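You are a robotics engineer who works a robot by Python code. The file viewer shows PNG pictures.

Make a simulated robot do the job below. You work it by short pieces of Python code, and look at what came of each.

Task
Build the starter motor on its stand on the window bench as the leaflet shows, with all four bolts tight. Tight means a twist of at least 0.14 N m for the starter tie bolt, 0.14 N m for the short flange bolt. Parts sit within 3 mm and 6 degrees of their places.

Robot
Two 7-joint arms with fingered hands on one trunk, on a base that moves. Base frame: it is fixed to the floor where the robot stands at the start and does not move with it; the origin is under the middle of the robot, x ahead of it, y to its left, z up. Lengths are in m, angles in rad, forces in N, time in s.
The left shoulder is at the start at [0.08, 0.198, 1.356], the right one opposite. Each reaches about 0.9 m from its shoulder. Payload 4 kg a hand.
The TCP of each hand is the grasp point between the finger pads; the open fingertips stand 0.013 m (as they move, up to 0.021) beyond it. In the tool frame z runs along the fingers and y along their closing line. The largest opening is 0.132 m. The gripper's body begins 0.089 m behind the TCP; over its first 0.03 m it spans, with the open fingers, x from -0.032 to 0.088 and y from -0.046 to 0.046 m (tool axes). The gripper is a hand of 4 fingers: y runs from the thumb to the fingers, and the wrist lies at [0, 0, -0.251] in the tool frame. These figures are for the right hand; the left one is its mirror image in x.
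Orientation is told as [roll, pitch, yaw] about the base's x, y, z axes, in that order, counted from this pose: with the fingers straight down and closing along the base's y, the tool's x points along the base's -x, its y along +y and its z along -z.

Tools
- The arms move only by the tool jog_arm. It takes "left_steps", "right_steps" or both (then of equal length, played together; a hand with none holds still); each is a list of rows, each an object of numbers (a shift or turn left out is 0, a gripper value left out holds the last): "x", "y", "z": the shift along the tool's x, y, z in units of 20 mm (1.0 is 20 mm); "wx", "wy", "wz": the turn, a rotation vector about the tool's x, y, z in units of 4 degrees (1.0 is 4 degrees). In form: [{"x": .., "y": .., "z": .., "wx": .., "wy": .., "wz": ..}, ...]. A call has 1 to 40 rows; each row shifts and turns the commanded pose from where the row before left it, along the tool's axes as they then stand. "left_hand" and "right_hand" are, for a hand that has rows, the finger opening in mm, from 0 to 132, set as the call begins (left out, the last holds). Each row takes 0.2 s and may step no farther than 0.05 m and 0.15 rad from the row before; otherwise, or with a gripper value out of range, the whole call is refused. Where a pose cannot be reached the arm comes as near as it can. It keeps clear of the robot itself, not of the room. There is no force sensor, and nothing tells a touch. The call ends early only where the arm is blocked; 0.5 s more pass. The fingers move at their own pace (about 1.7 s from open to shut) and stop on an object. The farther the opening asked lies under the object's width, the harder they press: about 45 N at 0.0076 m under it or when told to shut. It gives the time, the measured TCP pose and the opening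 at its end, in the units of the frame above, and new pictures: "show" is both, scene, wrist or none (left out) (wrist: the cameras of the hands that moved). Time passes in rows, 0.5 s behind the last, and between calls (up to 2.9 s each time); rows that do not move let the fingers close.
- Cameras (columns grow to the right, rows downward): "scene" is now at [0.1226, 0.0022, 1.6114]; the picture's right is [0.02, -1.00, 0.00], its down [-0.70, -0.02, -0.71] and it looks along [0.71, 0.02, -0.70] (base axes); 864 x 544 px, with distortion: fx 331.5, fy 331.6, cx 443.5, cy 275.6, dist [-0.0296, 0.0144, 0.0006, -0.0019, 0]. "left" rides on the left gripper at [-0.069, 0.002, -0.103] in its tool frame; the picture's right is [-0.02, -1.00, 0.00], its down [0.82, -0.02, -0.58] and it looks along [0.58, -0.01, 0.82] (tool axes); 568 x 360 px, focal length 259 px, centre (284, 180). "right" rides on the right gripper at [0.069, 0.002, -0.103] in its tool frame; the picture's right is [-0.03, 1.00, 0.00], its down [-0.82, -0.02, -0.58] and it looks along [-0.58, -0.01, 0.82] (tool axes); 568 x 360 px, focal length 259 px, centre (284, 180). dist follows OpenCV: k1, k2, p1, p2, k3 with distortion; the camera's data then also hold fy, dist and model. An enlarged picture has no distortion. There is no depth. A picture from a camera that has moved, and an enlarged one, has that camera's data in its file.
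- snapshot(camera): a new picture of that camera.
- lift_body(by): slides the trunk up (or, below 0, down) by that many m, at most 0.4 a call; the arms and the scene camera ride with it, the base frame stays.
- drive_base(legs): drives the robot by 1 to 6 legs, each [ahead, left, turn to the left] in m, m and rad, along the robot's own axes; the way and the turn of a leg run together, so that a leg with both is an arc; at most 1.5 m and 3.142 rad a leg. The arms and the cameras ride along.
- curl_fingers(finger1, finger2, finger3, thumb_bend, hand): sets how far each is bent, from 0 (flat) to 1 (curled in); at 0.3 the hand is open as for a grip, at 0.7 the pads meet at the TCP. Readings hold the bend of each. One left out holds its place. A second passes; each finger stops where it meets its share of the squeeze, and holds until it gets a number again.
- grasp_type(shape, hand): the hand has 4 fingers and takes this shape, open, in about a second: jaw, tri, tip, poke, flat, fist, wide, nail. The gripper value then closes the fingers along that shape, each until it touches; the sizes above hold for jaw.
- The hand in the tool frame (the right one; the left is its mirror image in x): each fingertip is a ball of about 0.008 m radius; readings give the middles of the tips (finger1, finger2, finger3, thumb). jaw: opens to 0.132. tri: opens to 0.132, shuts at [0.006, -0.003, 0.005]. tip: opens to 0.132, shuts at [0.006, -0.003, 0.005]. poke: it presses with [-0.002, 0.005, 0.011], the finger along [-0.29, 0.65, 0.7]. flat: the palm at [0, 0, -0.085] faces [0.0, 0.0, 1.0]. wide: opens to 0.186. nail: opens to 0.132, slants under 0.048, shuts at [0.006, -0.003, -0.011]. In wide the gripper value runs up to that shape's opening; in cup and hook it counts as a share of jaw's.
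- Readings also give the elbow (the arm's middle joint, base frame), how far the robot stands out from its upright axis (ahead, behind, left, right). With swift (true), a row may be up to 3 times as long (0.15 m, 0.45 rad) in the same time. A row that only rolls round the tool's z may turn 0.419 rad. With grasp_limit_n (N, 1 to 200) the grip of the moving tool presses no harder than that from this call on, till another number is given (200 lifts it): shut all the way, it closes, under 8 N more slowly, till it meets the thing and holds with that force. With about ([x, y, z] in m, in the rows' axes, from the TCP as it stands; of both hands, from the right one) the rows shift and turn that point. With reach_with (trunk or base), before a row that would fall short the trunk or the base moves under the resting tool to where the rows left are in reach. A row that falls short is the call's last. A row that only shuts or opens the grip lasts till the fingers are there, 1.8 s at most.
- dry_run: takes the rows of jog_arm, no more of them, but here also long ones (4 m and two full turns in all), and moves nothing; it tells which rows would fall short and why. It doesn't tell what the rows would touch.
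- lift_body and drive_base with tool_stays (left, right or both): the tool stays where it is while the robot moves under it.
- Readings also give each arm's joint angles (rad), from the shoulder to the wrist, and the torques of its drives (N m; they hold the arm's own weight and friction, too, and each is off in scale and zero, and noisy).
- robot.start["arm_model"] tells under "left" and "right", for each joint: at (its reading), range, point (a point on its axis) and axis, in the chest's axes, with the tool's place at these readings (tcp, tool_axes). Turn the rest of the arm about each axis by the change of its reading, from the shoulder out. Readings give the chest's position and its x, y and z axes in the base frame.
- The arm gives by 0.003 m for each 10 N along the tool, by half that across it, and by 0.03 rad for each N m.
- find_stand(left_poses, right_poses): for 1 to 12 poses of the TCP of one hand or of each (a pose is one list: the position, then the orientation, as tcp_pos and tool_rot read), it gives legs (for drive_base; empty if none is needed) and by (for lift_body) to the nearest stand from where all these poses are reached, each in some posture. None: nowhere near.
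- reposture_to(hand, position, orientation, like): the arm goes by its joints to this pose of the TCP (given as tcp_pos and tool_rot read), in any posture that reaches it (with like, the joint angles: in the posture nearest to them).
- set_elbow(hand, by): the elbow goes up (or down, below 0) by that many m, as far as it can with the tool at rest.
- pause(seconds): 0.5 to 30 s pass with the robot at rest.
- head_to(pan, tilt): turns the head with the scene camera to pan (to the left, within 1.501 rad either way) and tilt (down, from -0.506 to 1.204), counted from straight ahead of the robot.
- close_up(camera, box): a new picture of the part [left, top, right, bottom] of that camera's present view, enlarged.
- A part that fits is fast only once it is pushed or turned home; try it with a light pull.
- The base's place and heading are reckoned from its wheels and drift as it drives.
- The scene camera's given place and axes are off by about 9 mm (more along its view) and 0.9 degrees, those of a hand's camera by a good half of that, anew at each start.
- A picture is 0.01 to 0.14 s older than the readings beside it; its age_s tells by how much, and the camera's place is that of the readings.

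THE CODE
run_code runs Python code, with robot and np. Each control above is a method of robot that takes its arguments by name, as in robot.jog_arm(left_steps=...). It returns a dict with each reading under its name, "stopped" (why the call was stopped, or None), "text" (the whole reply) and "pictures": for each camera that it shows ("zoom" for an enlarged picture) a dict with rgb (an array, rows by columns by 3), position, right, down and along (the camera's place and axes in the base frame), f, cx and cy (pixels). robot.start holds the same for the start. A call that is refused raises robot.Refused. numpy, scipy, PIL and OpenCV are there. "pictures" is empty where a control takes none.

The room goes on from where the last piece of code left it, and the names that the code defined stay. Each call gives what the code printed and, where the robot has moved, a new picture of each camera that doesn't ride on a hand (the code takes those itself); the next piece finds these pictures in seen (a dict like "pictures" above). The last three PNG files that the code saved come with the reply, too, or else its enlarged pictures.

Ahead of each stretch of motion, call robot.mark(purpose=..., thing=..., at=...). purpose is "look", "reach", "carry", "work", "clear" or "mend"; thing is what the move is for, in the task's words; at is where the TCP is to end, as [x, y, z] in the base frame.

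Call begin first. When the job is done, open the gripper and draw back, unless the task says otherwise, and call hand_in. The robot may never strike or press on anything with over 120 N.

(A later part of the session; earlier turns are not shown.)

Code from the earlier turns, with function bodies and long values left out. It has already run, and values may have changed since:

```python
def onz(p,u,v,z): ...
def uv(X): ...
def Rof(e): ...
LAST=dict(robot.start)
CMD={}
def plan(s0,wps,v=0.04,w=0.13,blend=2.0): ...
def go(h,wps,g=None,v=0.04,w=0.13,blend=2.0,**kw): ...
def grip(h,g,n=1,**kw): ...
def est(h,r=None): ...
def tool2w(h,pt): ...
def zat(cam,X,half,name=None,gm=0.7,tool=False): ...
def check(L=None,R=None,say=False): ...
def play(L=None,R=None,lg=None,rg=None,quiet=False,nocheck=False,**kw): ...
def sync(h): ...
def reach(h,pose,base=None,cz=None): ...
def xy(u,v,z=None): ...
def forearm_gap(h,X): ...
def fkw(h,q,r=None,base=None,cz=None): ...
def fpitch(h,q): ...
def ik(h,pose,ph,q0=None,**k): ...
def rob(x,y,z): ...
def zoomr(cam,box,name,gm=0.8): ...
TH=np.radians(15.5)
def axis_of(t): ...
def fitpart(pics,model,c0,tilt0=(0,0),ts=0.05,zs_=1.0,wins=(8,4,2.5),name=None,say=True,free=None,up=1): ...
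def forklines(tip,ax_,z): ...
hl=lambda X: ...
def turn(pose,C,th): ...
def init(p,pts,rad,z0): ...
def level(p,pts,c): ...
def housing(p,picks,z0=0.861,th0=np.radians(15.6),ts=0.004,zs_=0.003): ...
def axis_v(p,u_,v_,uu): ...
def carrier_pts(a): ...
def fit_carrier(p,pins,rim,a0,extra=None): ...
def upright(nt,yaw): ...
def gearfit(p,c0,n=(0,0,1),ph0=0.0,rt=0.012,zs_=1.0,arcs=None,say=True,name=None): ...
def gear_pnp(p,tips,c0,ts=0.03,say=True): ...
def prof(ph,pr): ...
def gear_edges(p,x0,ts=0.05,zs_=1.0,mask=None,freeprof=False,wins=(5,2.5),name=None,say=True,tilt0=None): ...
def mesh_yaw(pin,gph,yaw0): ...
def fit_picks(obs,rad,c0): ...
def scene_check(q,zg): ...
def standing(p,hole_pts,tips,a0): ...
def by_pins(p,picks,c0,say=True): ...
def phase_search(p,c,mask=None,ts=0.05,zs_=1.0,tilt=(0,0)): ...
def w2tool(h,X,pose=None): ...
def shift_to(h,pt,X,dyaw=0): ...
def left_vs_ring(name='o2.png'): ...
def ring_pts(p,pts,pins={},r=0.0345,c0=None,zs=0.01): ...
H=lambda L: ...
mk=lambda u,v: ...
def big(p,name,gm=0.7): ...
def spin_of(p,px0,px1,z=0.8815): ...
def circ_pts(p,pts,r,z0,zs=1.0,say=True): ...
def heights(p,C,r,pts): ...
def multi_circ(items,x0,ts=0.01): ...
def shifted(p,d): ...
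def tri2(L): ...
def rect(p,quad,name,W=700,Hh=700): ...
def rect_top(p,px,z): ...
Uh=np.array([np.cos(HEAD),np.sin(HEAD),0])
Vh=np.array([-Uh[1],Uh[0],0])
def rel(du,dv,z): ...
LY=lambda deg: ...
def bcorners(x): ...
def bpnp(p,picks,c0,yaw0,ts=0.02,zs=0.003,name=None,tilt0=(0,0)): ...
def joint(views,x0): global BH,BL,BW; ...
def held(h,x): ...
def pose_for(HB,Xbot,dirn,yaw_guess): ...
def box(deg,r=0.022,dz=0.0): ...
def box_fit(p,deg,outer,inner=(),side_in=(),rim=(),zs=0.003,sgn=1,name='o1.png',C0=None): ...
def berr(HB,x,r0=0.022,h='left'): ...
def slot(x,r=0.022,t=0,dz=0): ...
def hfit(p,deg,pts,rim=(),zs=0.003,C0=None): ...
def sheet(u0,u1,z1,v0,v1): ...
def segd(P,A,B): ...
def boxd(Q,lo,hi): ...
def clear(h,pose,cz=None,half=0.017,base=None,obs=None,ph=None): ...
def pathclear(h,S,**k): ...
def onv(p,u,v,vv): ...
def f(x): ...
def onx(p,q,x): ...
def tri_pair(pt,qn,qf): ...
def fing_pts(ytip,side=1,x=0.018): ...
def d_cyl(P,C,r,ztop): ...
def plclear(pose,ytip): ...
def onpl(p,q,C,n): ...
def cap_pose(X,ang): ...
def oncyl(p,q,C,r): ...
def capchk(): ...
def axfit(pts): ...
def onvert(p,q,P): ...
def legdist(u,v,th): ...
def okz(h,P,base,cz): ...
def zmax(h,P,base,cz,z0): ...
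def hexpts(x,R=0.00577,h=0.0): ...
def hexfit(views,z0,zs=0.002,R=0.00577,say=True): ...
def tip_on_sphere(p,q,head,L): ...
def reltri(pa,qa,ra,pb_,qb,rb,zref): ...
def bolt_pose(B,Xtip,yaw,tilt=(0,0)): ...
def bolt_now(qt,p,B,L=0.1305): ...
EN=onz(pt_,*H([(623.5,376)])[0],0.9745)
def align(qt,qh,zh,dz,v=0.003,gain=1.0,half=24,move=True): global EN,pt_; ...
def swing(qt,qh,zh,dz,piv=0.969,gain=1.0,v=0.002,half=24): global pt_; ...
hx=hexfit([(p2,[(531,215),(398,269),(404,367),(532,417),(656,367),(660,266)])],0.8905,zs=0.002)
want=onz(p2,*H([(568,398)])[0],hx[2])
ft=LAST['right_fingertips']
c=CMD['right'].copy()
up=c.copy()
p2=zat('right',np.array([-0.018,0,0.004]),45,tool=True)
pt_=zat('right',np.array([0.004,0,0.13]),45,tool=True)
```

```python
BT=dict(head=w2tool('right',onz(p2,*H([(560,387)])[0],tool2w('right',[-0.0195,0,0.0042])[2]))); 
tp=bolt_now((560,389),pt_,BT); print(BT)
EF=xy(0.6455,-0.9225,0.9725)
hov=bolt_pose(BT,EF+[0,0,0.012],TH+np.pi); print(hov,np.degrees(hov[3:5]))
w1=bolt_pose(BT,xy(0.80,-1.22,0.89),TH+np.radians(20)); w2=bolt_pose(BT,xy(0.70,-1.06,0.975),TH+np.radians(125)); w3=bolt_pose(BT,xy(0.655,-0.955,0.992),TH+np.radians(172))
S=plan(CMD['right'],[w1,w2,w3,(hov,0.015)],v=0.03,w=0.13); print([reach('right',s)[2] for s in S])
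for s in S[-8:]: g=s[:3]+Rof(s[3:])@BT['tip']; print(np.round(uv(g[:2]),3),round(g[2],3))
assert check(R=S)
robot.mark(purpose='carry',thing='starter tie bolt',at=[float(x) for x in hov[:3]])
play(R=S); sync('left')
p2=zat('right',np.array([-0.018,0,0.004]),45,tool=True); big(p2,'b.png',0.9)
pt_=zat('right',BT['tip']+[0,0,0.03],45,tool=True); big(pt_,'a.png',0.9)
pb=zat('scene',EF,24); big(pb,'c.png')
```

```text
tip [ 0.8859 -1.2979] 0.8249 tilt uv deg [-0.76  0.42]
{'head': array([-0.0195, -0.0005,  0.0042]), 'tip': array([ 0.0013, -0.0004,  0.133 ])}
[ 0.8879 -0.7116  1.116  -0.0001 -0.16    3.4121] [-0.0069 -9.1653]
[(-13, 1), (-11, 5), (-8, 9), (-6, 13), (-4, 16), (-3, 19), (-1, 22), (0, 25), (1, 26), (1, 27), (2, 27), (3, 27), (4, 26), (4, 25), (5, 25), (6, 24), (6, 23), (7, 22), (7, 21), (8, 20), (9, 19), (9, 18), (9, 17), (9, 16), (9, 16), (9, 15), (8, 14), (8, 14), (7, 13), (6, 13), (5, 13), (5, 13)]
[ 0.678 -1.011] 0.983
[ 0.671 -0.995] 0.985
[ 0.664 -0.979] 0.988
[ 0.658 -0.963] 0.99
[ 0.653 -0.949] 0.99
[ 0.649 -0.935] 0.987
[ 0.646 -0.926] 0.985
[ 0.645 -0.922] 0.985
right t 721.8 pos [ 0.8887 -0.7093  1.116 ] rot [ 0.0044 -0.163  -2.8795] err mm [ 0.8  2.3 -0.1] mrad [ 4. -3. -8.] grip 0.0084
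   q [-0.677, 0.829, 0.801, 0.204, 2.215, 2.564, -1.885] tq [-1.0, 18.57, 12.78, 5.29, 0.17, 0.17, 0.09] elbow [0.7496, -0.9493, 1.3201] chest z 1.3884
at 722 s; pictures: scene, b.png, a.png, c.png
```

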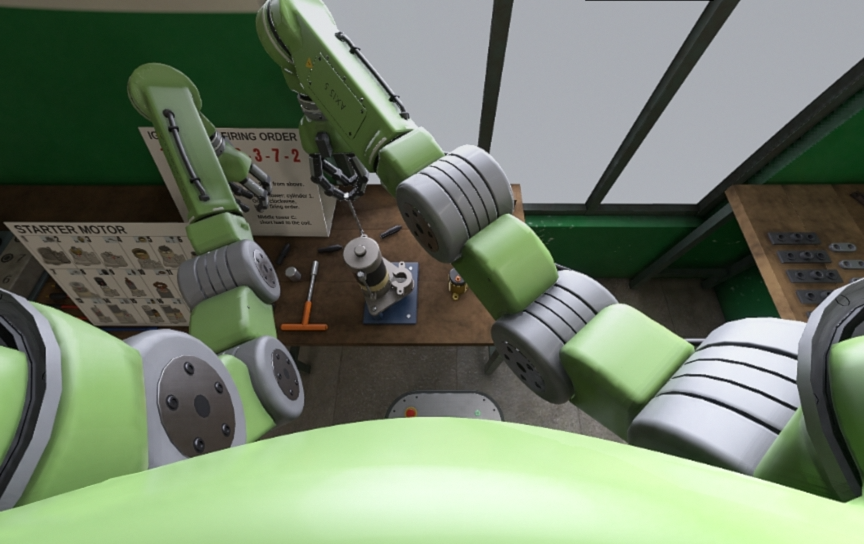

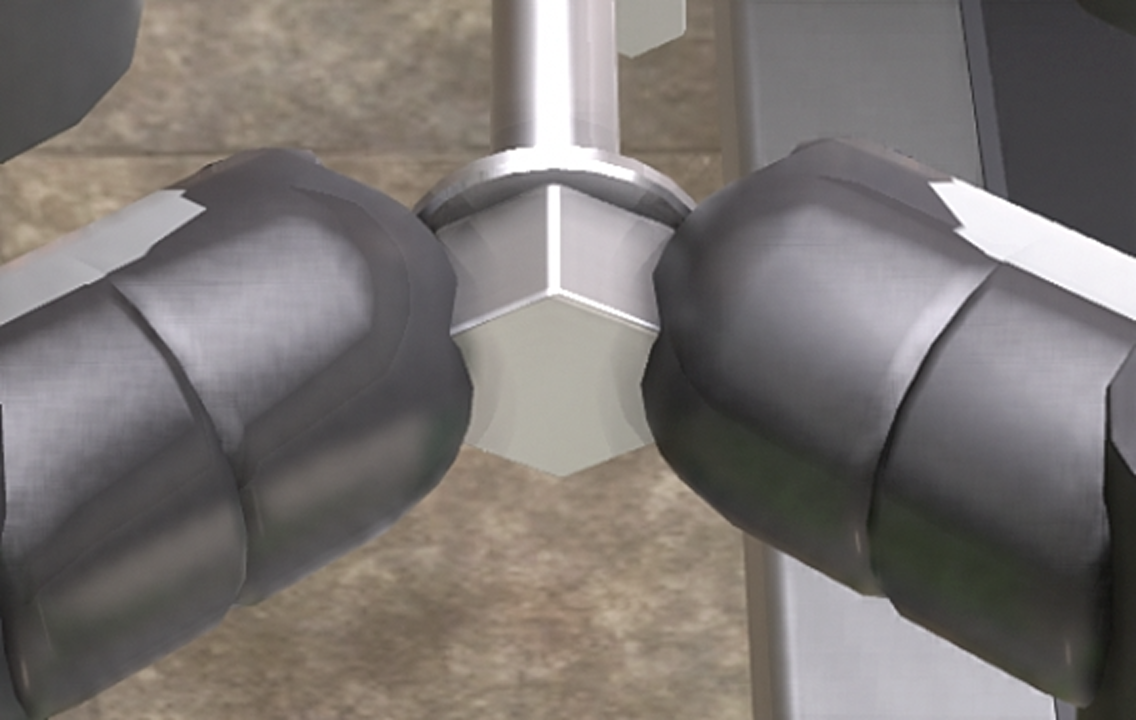

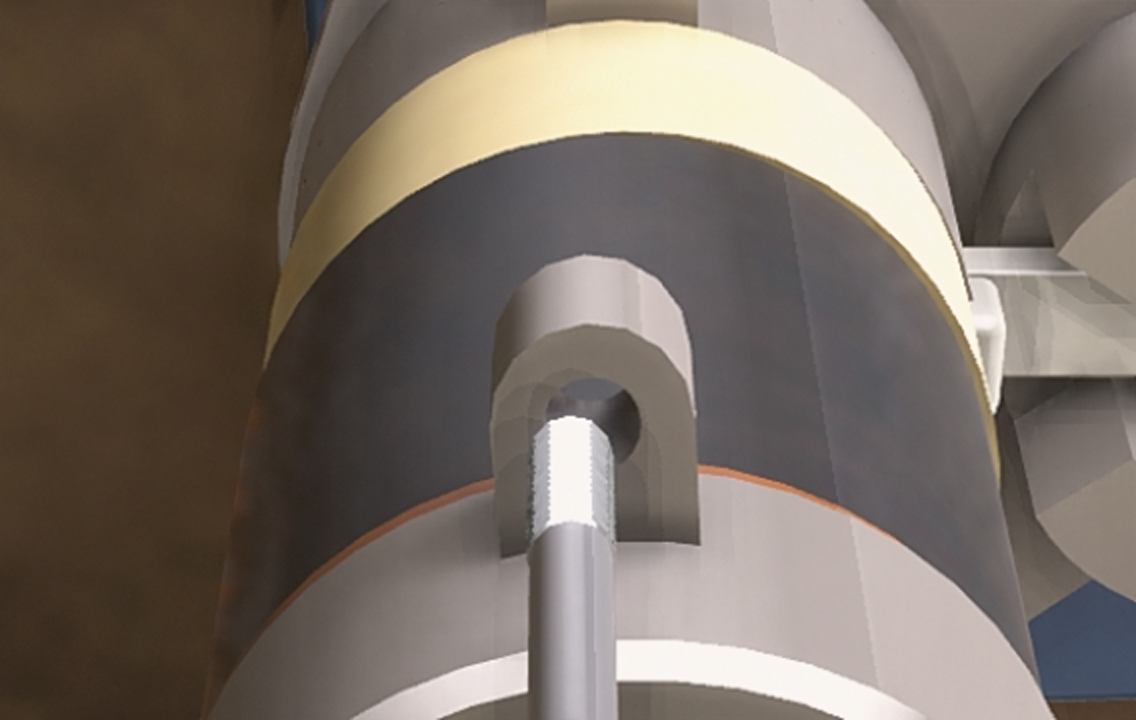

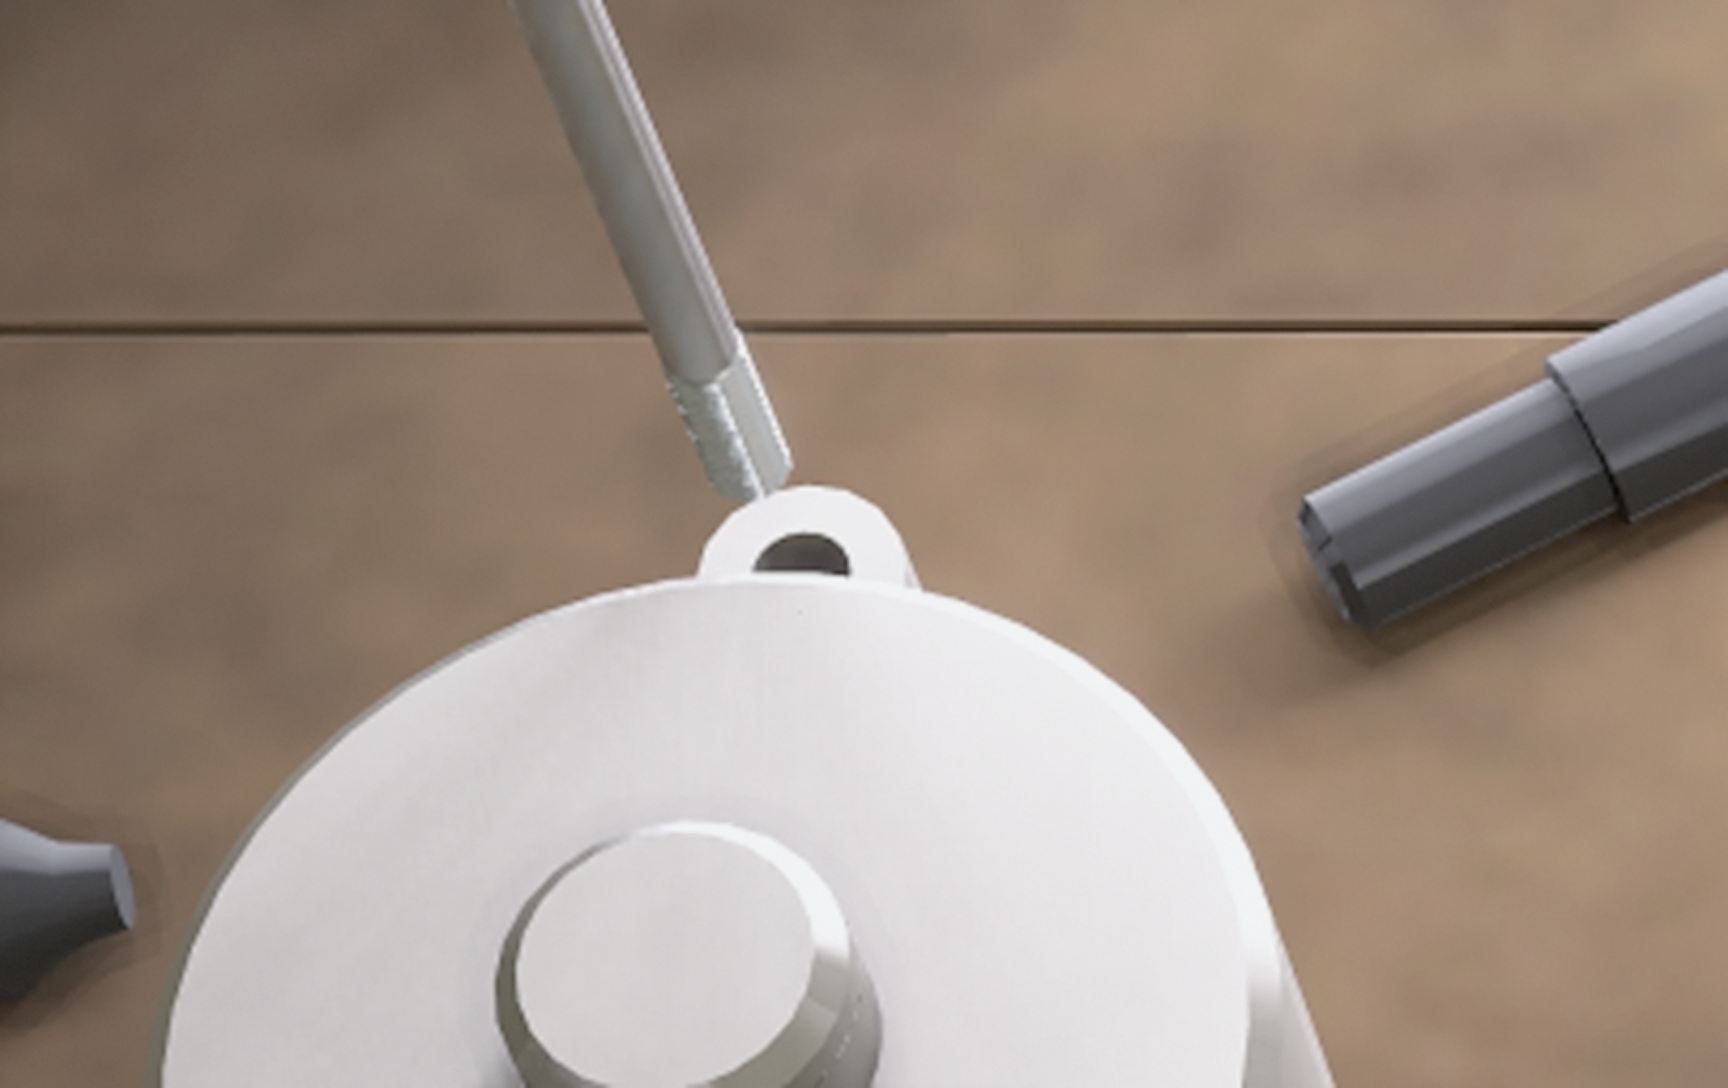

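```python
for z in (0.972,0.975): print(z,np.linalg.norm(onz(pt_,*H([(491,425)])[0],z)-onz(pt_,*H([(696,420)])[0],z)))
tp2=reltri(pt_,(572,459),(593,424),pb,(753,464),(801,577),0.9735)
tp=bolt_now((572,459),pt_,BT); print(tp2[2]-0.9735, 'ear z if tip right',tp[2]-(tp2[2]-0.9735))
ZE=tp[2]-(tp2[2]-0.9735)
align((572,459),(593,424),ZE,0.002,v=0.004)
pb=zat('scene',EF,24); big(pb,'c.png')
```

```text
0.972 0.015030403453316977
0.975 0.014834630620696919
rel mm [ 2.   2.2 11.2] miss 0.33 angle 57
tip [ 0.6473 -0.9209] 0.9845 tilt uv deg [-0.15  0.25]
0.011241691383931718 ear z if tip right 0.9732667755260473
tip [ 0.6473 -0.9209] 0.9845 tilt uv deg [-0.15  0.25]
tip-hole uv mm [2.54 1.55] above 11.2
cmd [-2.  -2.2 -9.2]
now by pose [-0.3  0.2] 0.8 err [ 0.6  2.5 -1.2]
at 723 s; pictures: scene, a.png, c.png
```

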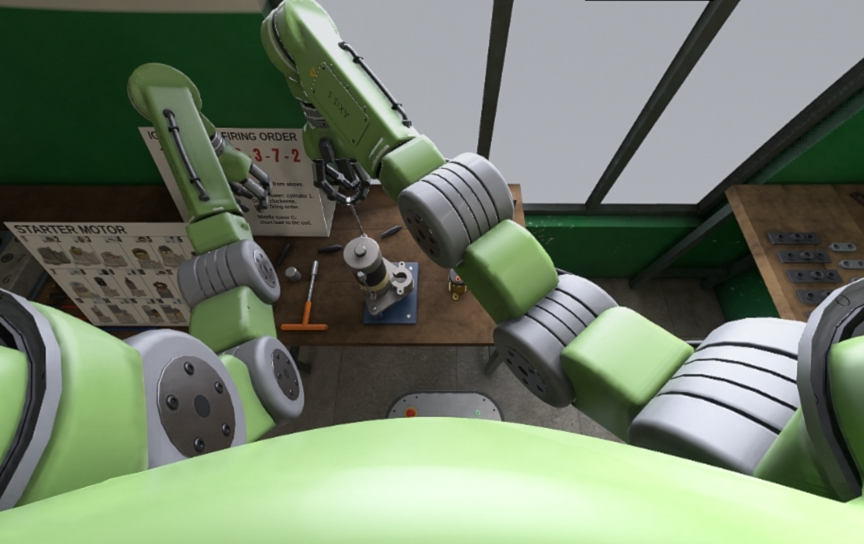

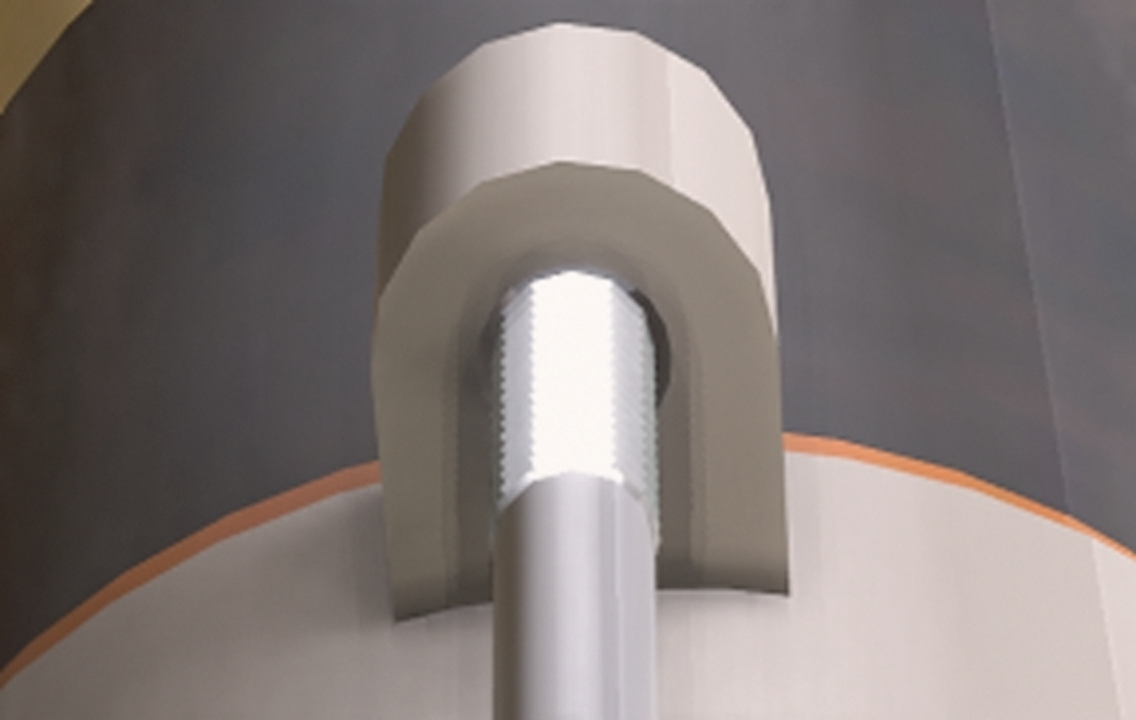

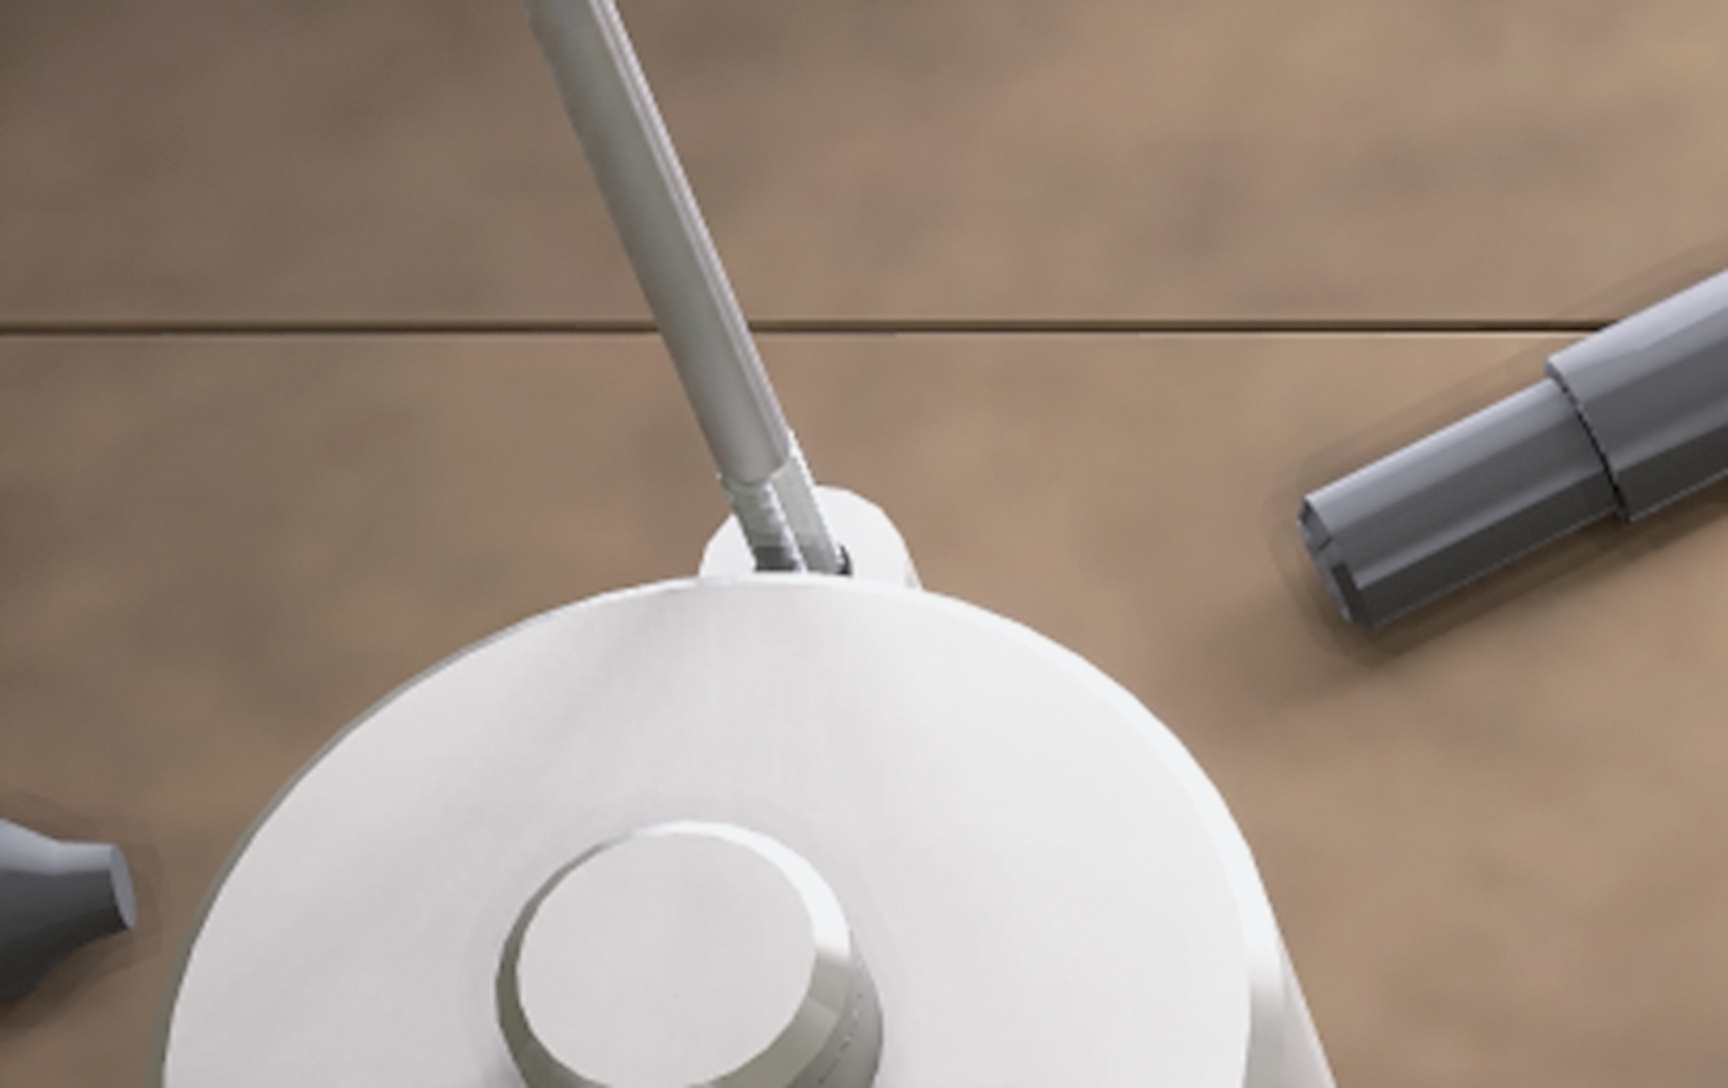

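```python
align((574,350),(577,356),ZE,-0.003,v=0.0015)
p2=zat('right',np.array([-0.018,0,0.004]),45,tool=True); big(p2,'b.png',0.9)
```

```text
tip [ 0.6448 -0.9222] 0.9741 tilt uv deg [-0.25  0.27]
tip-hole uv mm [0.62 0.1 ] above 0.8
cmd [-0.6 -0.3 -3.8]
now by pose [ 0.8 -0.3] -1.8 err [ 1.3  2.3 -0. ]
at 724 s; pictures: scene, a.png, b.png
```

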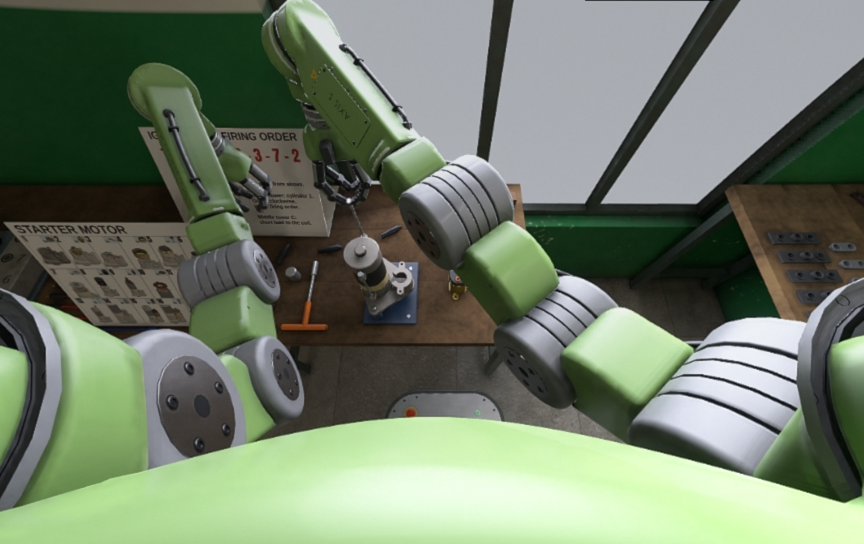

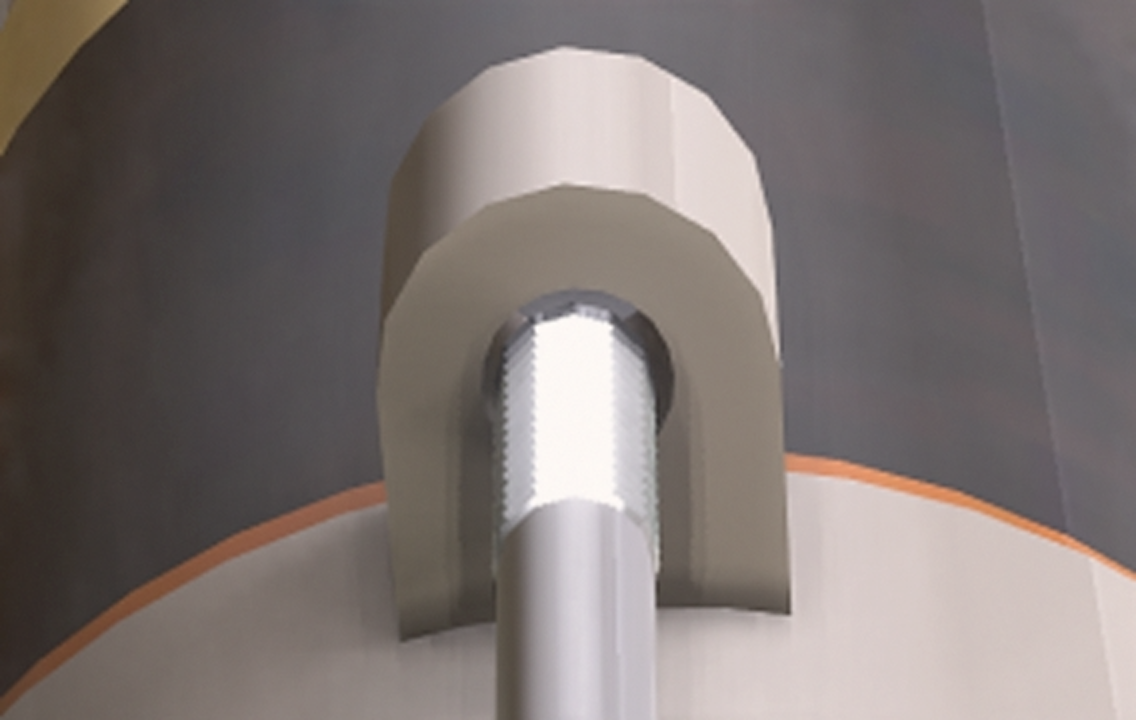

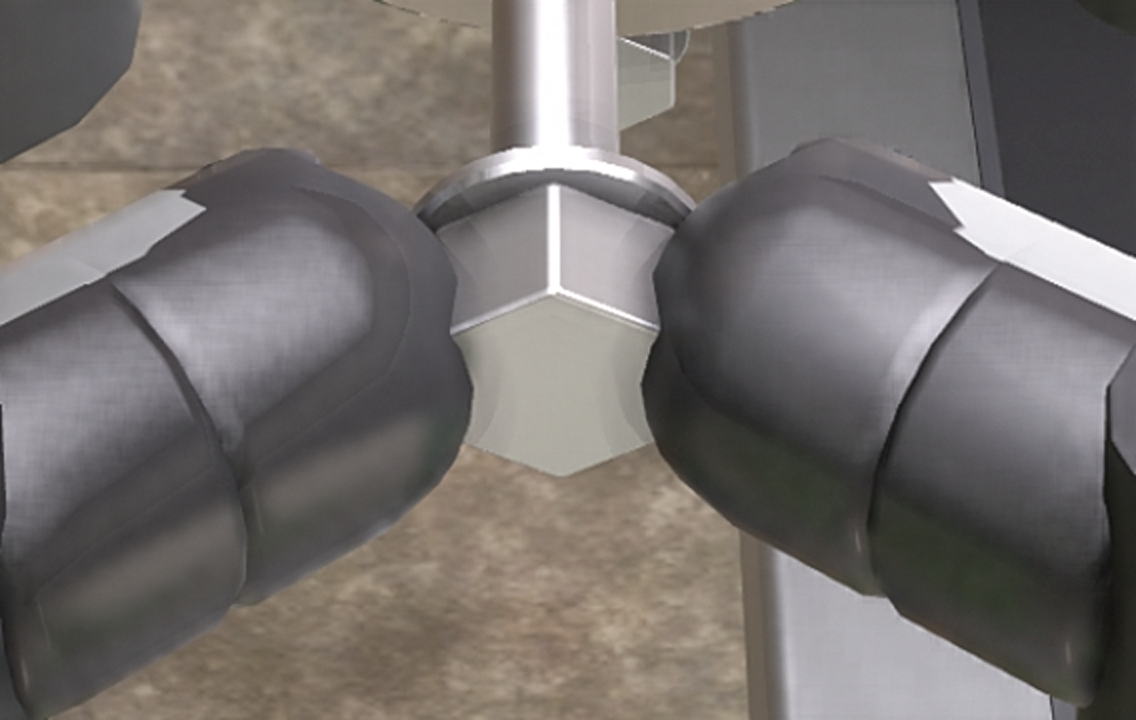

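```python
EC=EN.copy(); hdw=tool2w('right',BT['head']); print(np.round(uv((hdw-EN)[:2])*1000,1))
t1=shift_to('right',BT['head'],np.r_[EN[:2],hdw[2]-0.014]); t2=shift_to('right',BT['head'],np.r_[EN[:2],0.8615+0.1305+0.012])
go('right',[(t1,0.005),t2],v=0.016)
hdw=tool2w('right',BT['head']); print(np.round(uv((hdw-EN)[:2])*1000,1),hdw[2])
pt_=zat('right',BT['tip'],30,tool=True); big(pt_,'a.png',0.9)
pe=zat('right',EC,24); big(pe,'b.png',0.8)
```

```text
[0.1 0.2]
right t 726.7 pos [ 0.8862 -0.7118  1.0054] rot [ 0.0042 -0.163  -2.8797] err mm [1.  2.5 0.4] mrad [ 4. -3. -9.] grip 0.0084
   q [-0.677, 0.726, 0.562, 0.414, 2.4, 2.307, -1.71] tq [-0.8, 17.51, 13.33, 5.59, 0.15, 0.16, 0.06] elbow [0.7433, -0.9522, 1.2495] chest z 1.3884
[-0.3  0.2] 1.0043983151644764
at 727 s; pictures: scene, a.png, b.png
```

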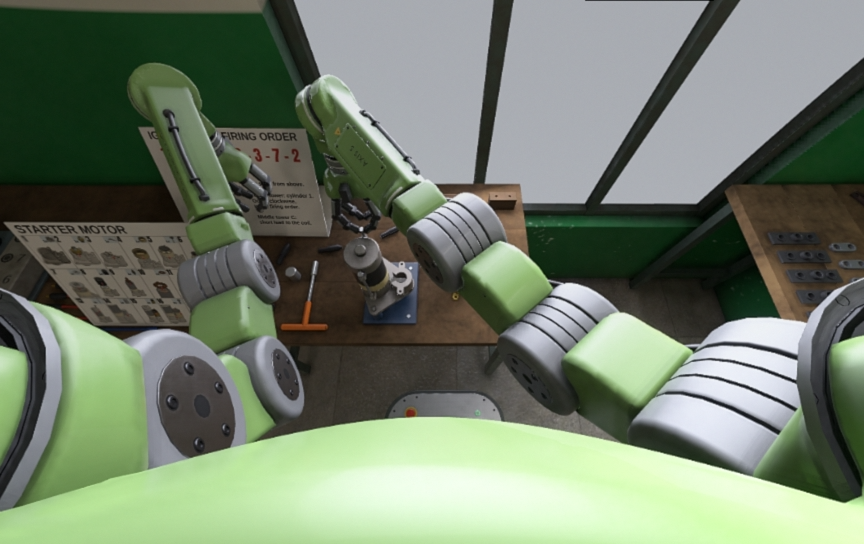

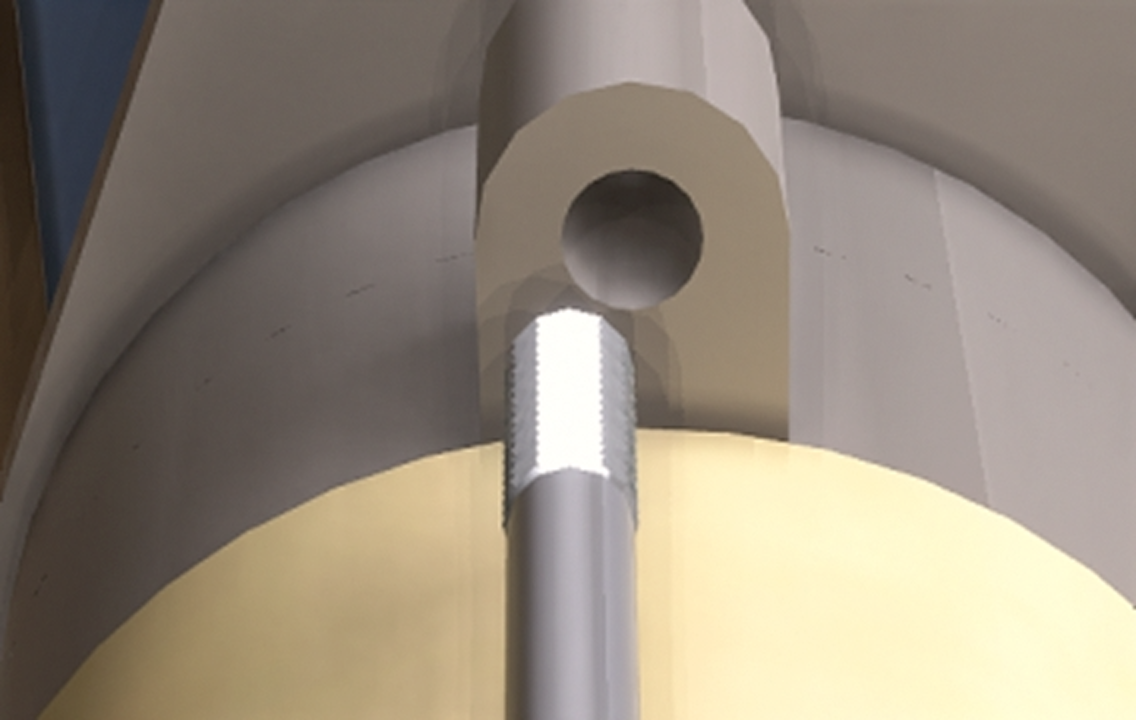

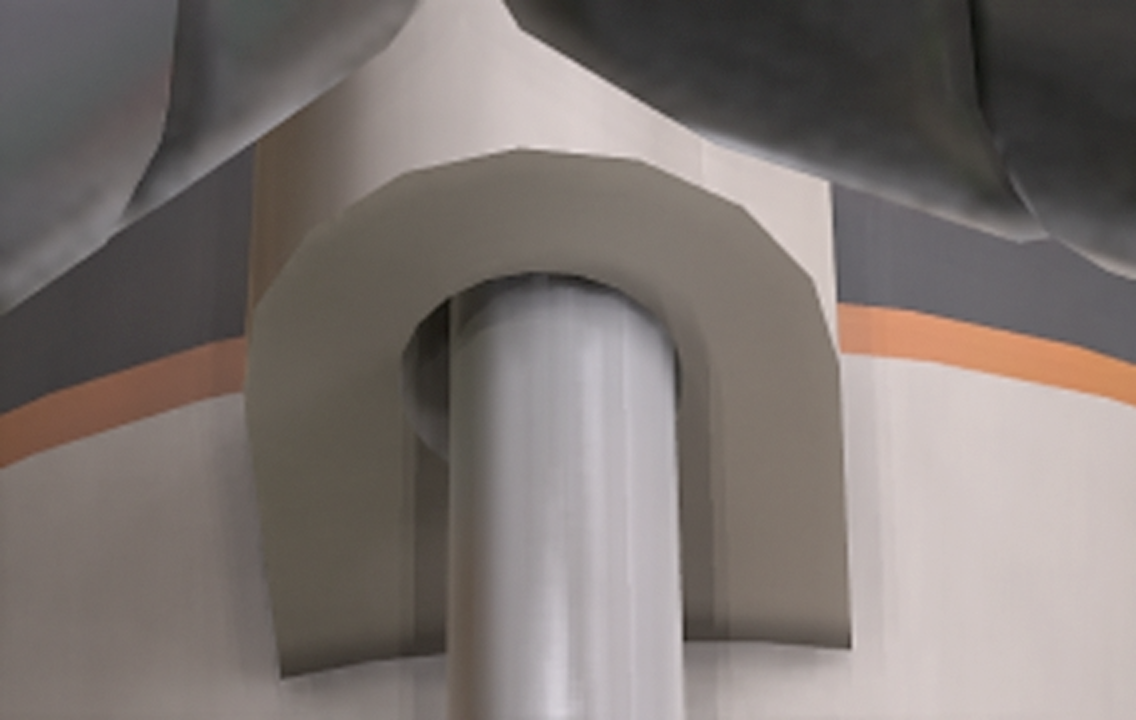

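```python
for z in (0.859,0.862): print(z,np.linalg.norm(onz(pt_,*H([(474,240)])[0],z)-onz(pt_,*H([(791,238)])[0],z)))
swing((570,370),(632.5,239),0.861,0.004,piv=0.967,v=0.003)
```

```text
0.859 0.015251846527788144
0.862 0.015055228898194186
tip [ 0.6437 -0.9225] 0.8739 tilt uv deg [0.07 0.15]
tip-hole uv mm [-0.44  3.09] above 12.9
cmd [-0.5  1.2 -8.7 33.6  4.8 -5.3]
now by pose [-0.2  0.1] 3.7 err [ 1.1  2.1 -0.1 -0.2 -5.1 -1.8]
at 728 s; pictures: scene, a.png
```

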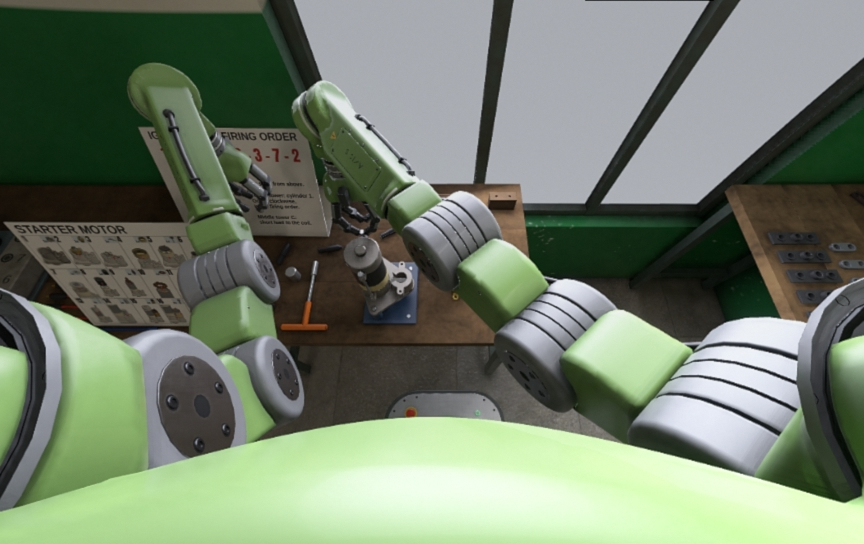

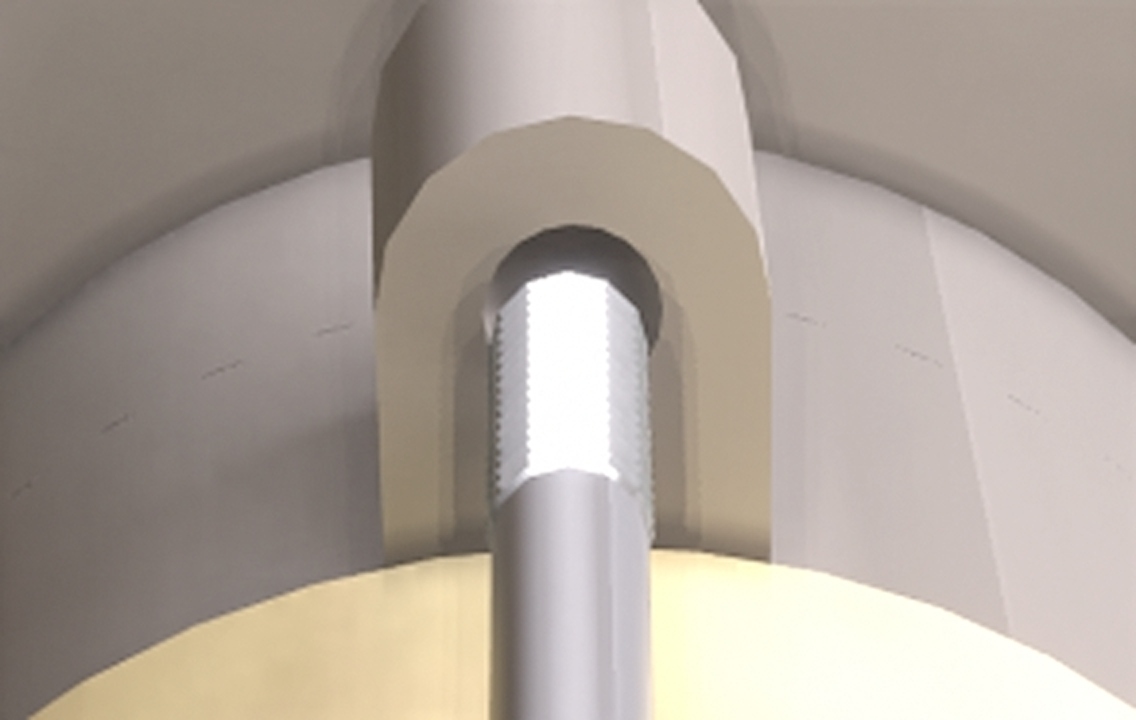

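```python
swing((570,349),(573,312),0.8615,-0.003,piv=0.967,v=0.0015,gain=0.7)
p2=zat('right',np.array([-0.018,0,0.004]),45,tool=True); big(p2,'b.png',0.9)
```

```text
tip [ 0.6444 -0.9255] 0.8647 tilt uv deg [-0.28  1.8 ]
tip-hole uv mm [0.01 0.23] above 3.2
cmd [-0.   0.  -6.2  1.6 -0.  -0.2]
now by pose [-0.2 -0.1] -3.2 err [ 0.9  1.8 -0.3 -1.  -4.6 -2.4]
at 730 s; pictures: scene, a.png, b.png
```

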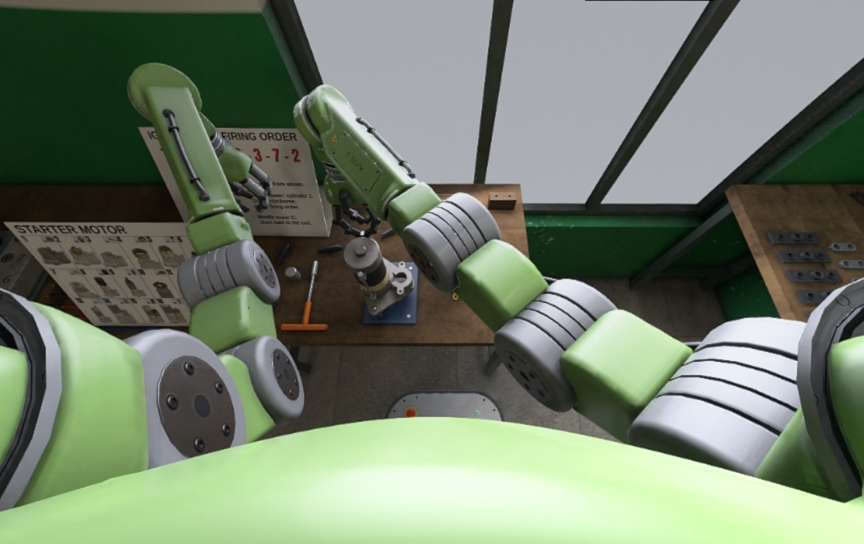

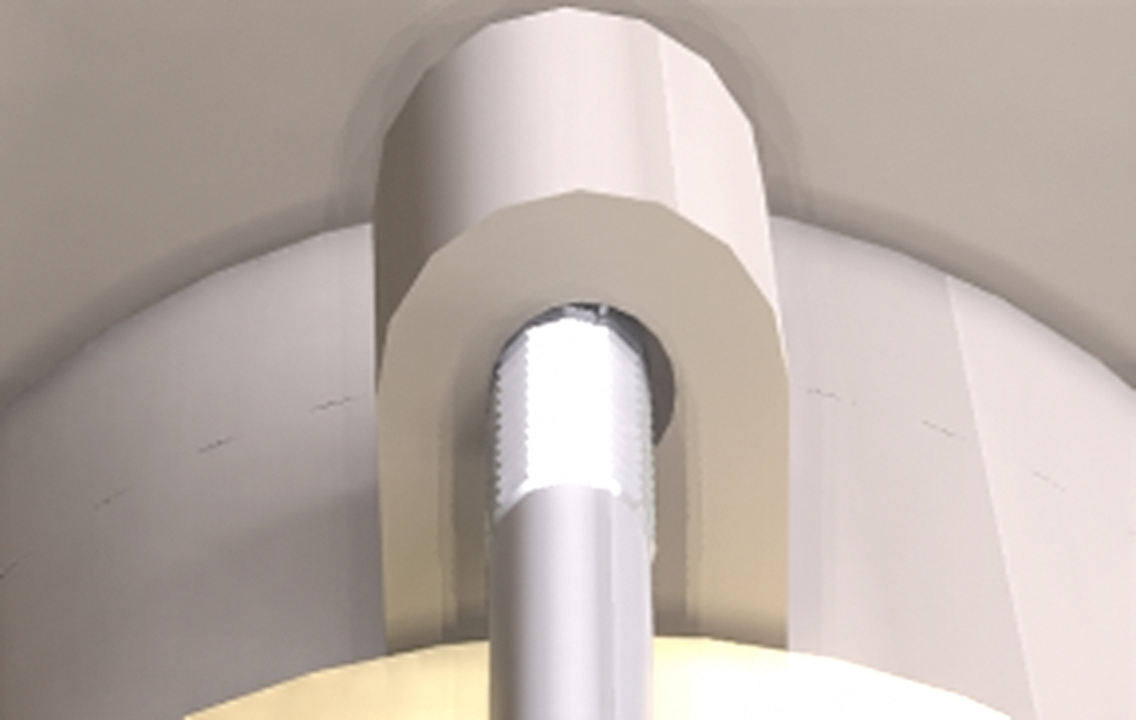

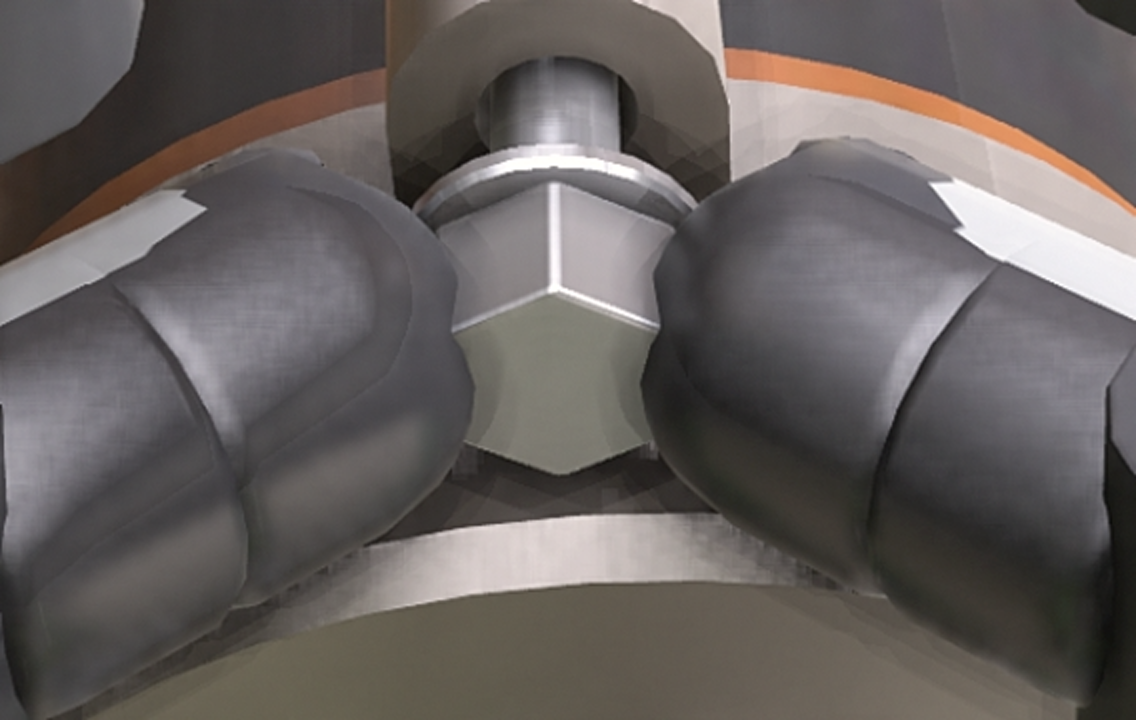

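```python
c=CMD['right'].copy(); c[2]-=0.002; c[:2]-=0.002*Vh[:2]; c[3]-=0.015
go('right',[c],v=0.0015,w=0.01,blend=1)
p2=zat('right',np.array([-0.018,0,0.004]),45,tool=True); big(p2,'c.png',0.9)
robot.mark(purpose='clear',thing='starter tie bolt',at=[float(x) for x in est('right')[:3]+[0,0,0.03]])
grip('right',20,n=2)
pt_=zat('right',BT['tip'],24,tool=True); big(pt_,'a.png',0.8)
p2=zat('right',np.array([-0.018,0,0.008]),45,tool=True); big(p2,'b.png',0.7)
```

```text
right t 730.6 pos [ 0.886  -0.7136  0.9869] rot [ 0.0265 -0.1606 -2.876 ] err mm [ 0.7  1.3 -1.2] mrad [ 6. -5.  1.] grip 0.0077
   q [-0.684, 0.745, 0.499, 0.415, 2.414, 2.255, -1.681] tq [-1.27, 18.62, 12.44, 4.99, 0.2, 0.1, 0.03] elbow [0.7426, -0.9518, 1.245] chest z 1.3884
right t 731.7 pos [ 0.8862 -0.7131  0.9875] rot [ 0.0262 -0.1602 -2.876 ] err mm [ 0.9  1.8 -0.6] mrad [ 6. -5.  1.] grip 0.0193
   q [-0.684, 0.747, 0.499, 0.414, 2.414, 2.255, -1.681] tq [-0.73, 18.21, 12.72, 5.06, 0.09, 0.11, 0.05] elbow [0.7426, -0.9518, 1.245] chest z 1.3884
at 732 s; pictures: scene, c.png, a.png, b.png
```

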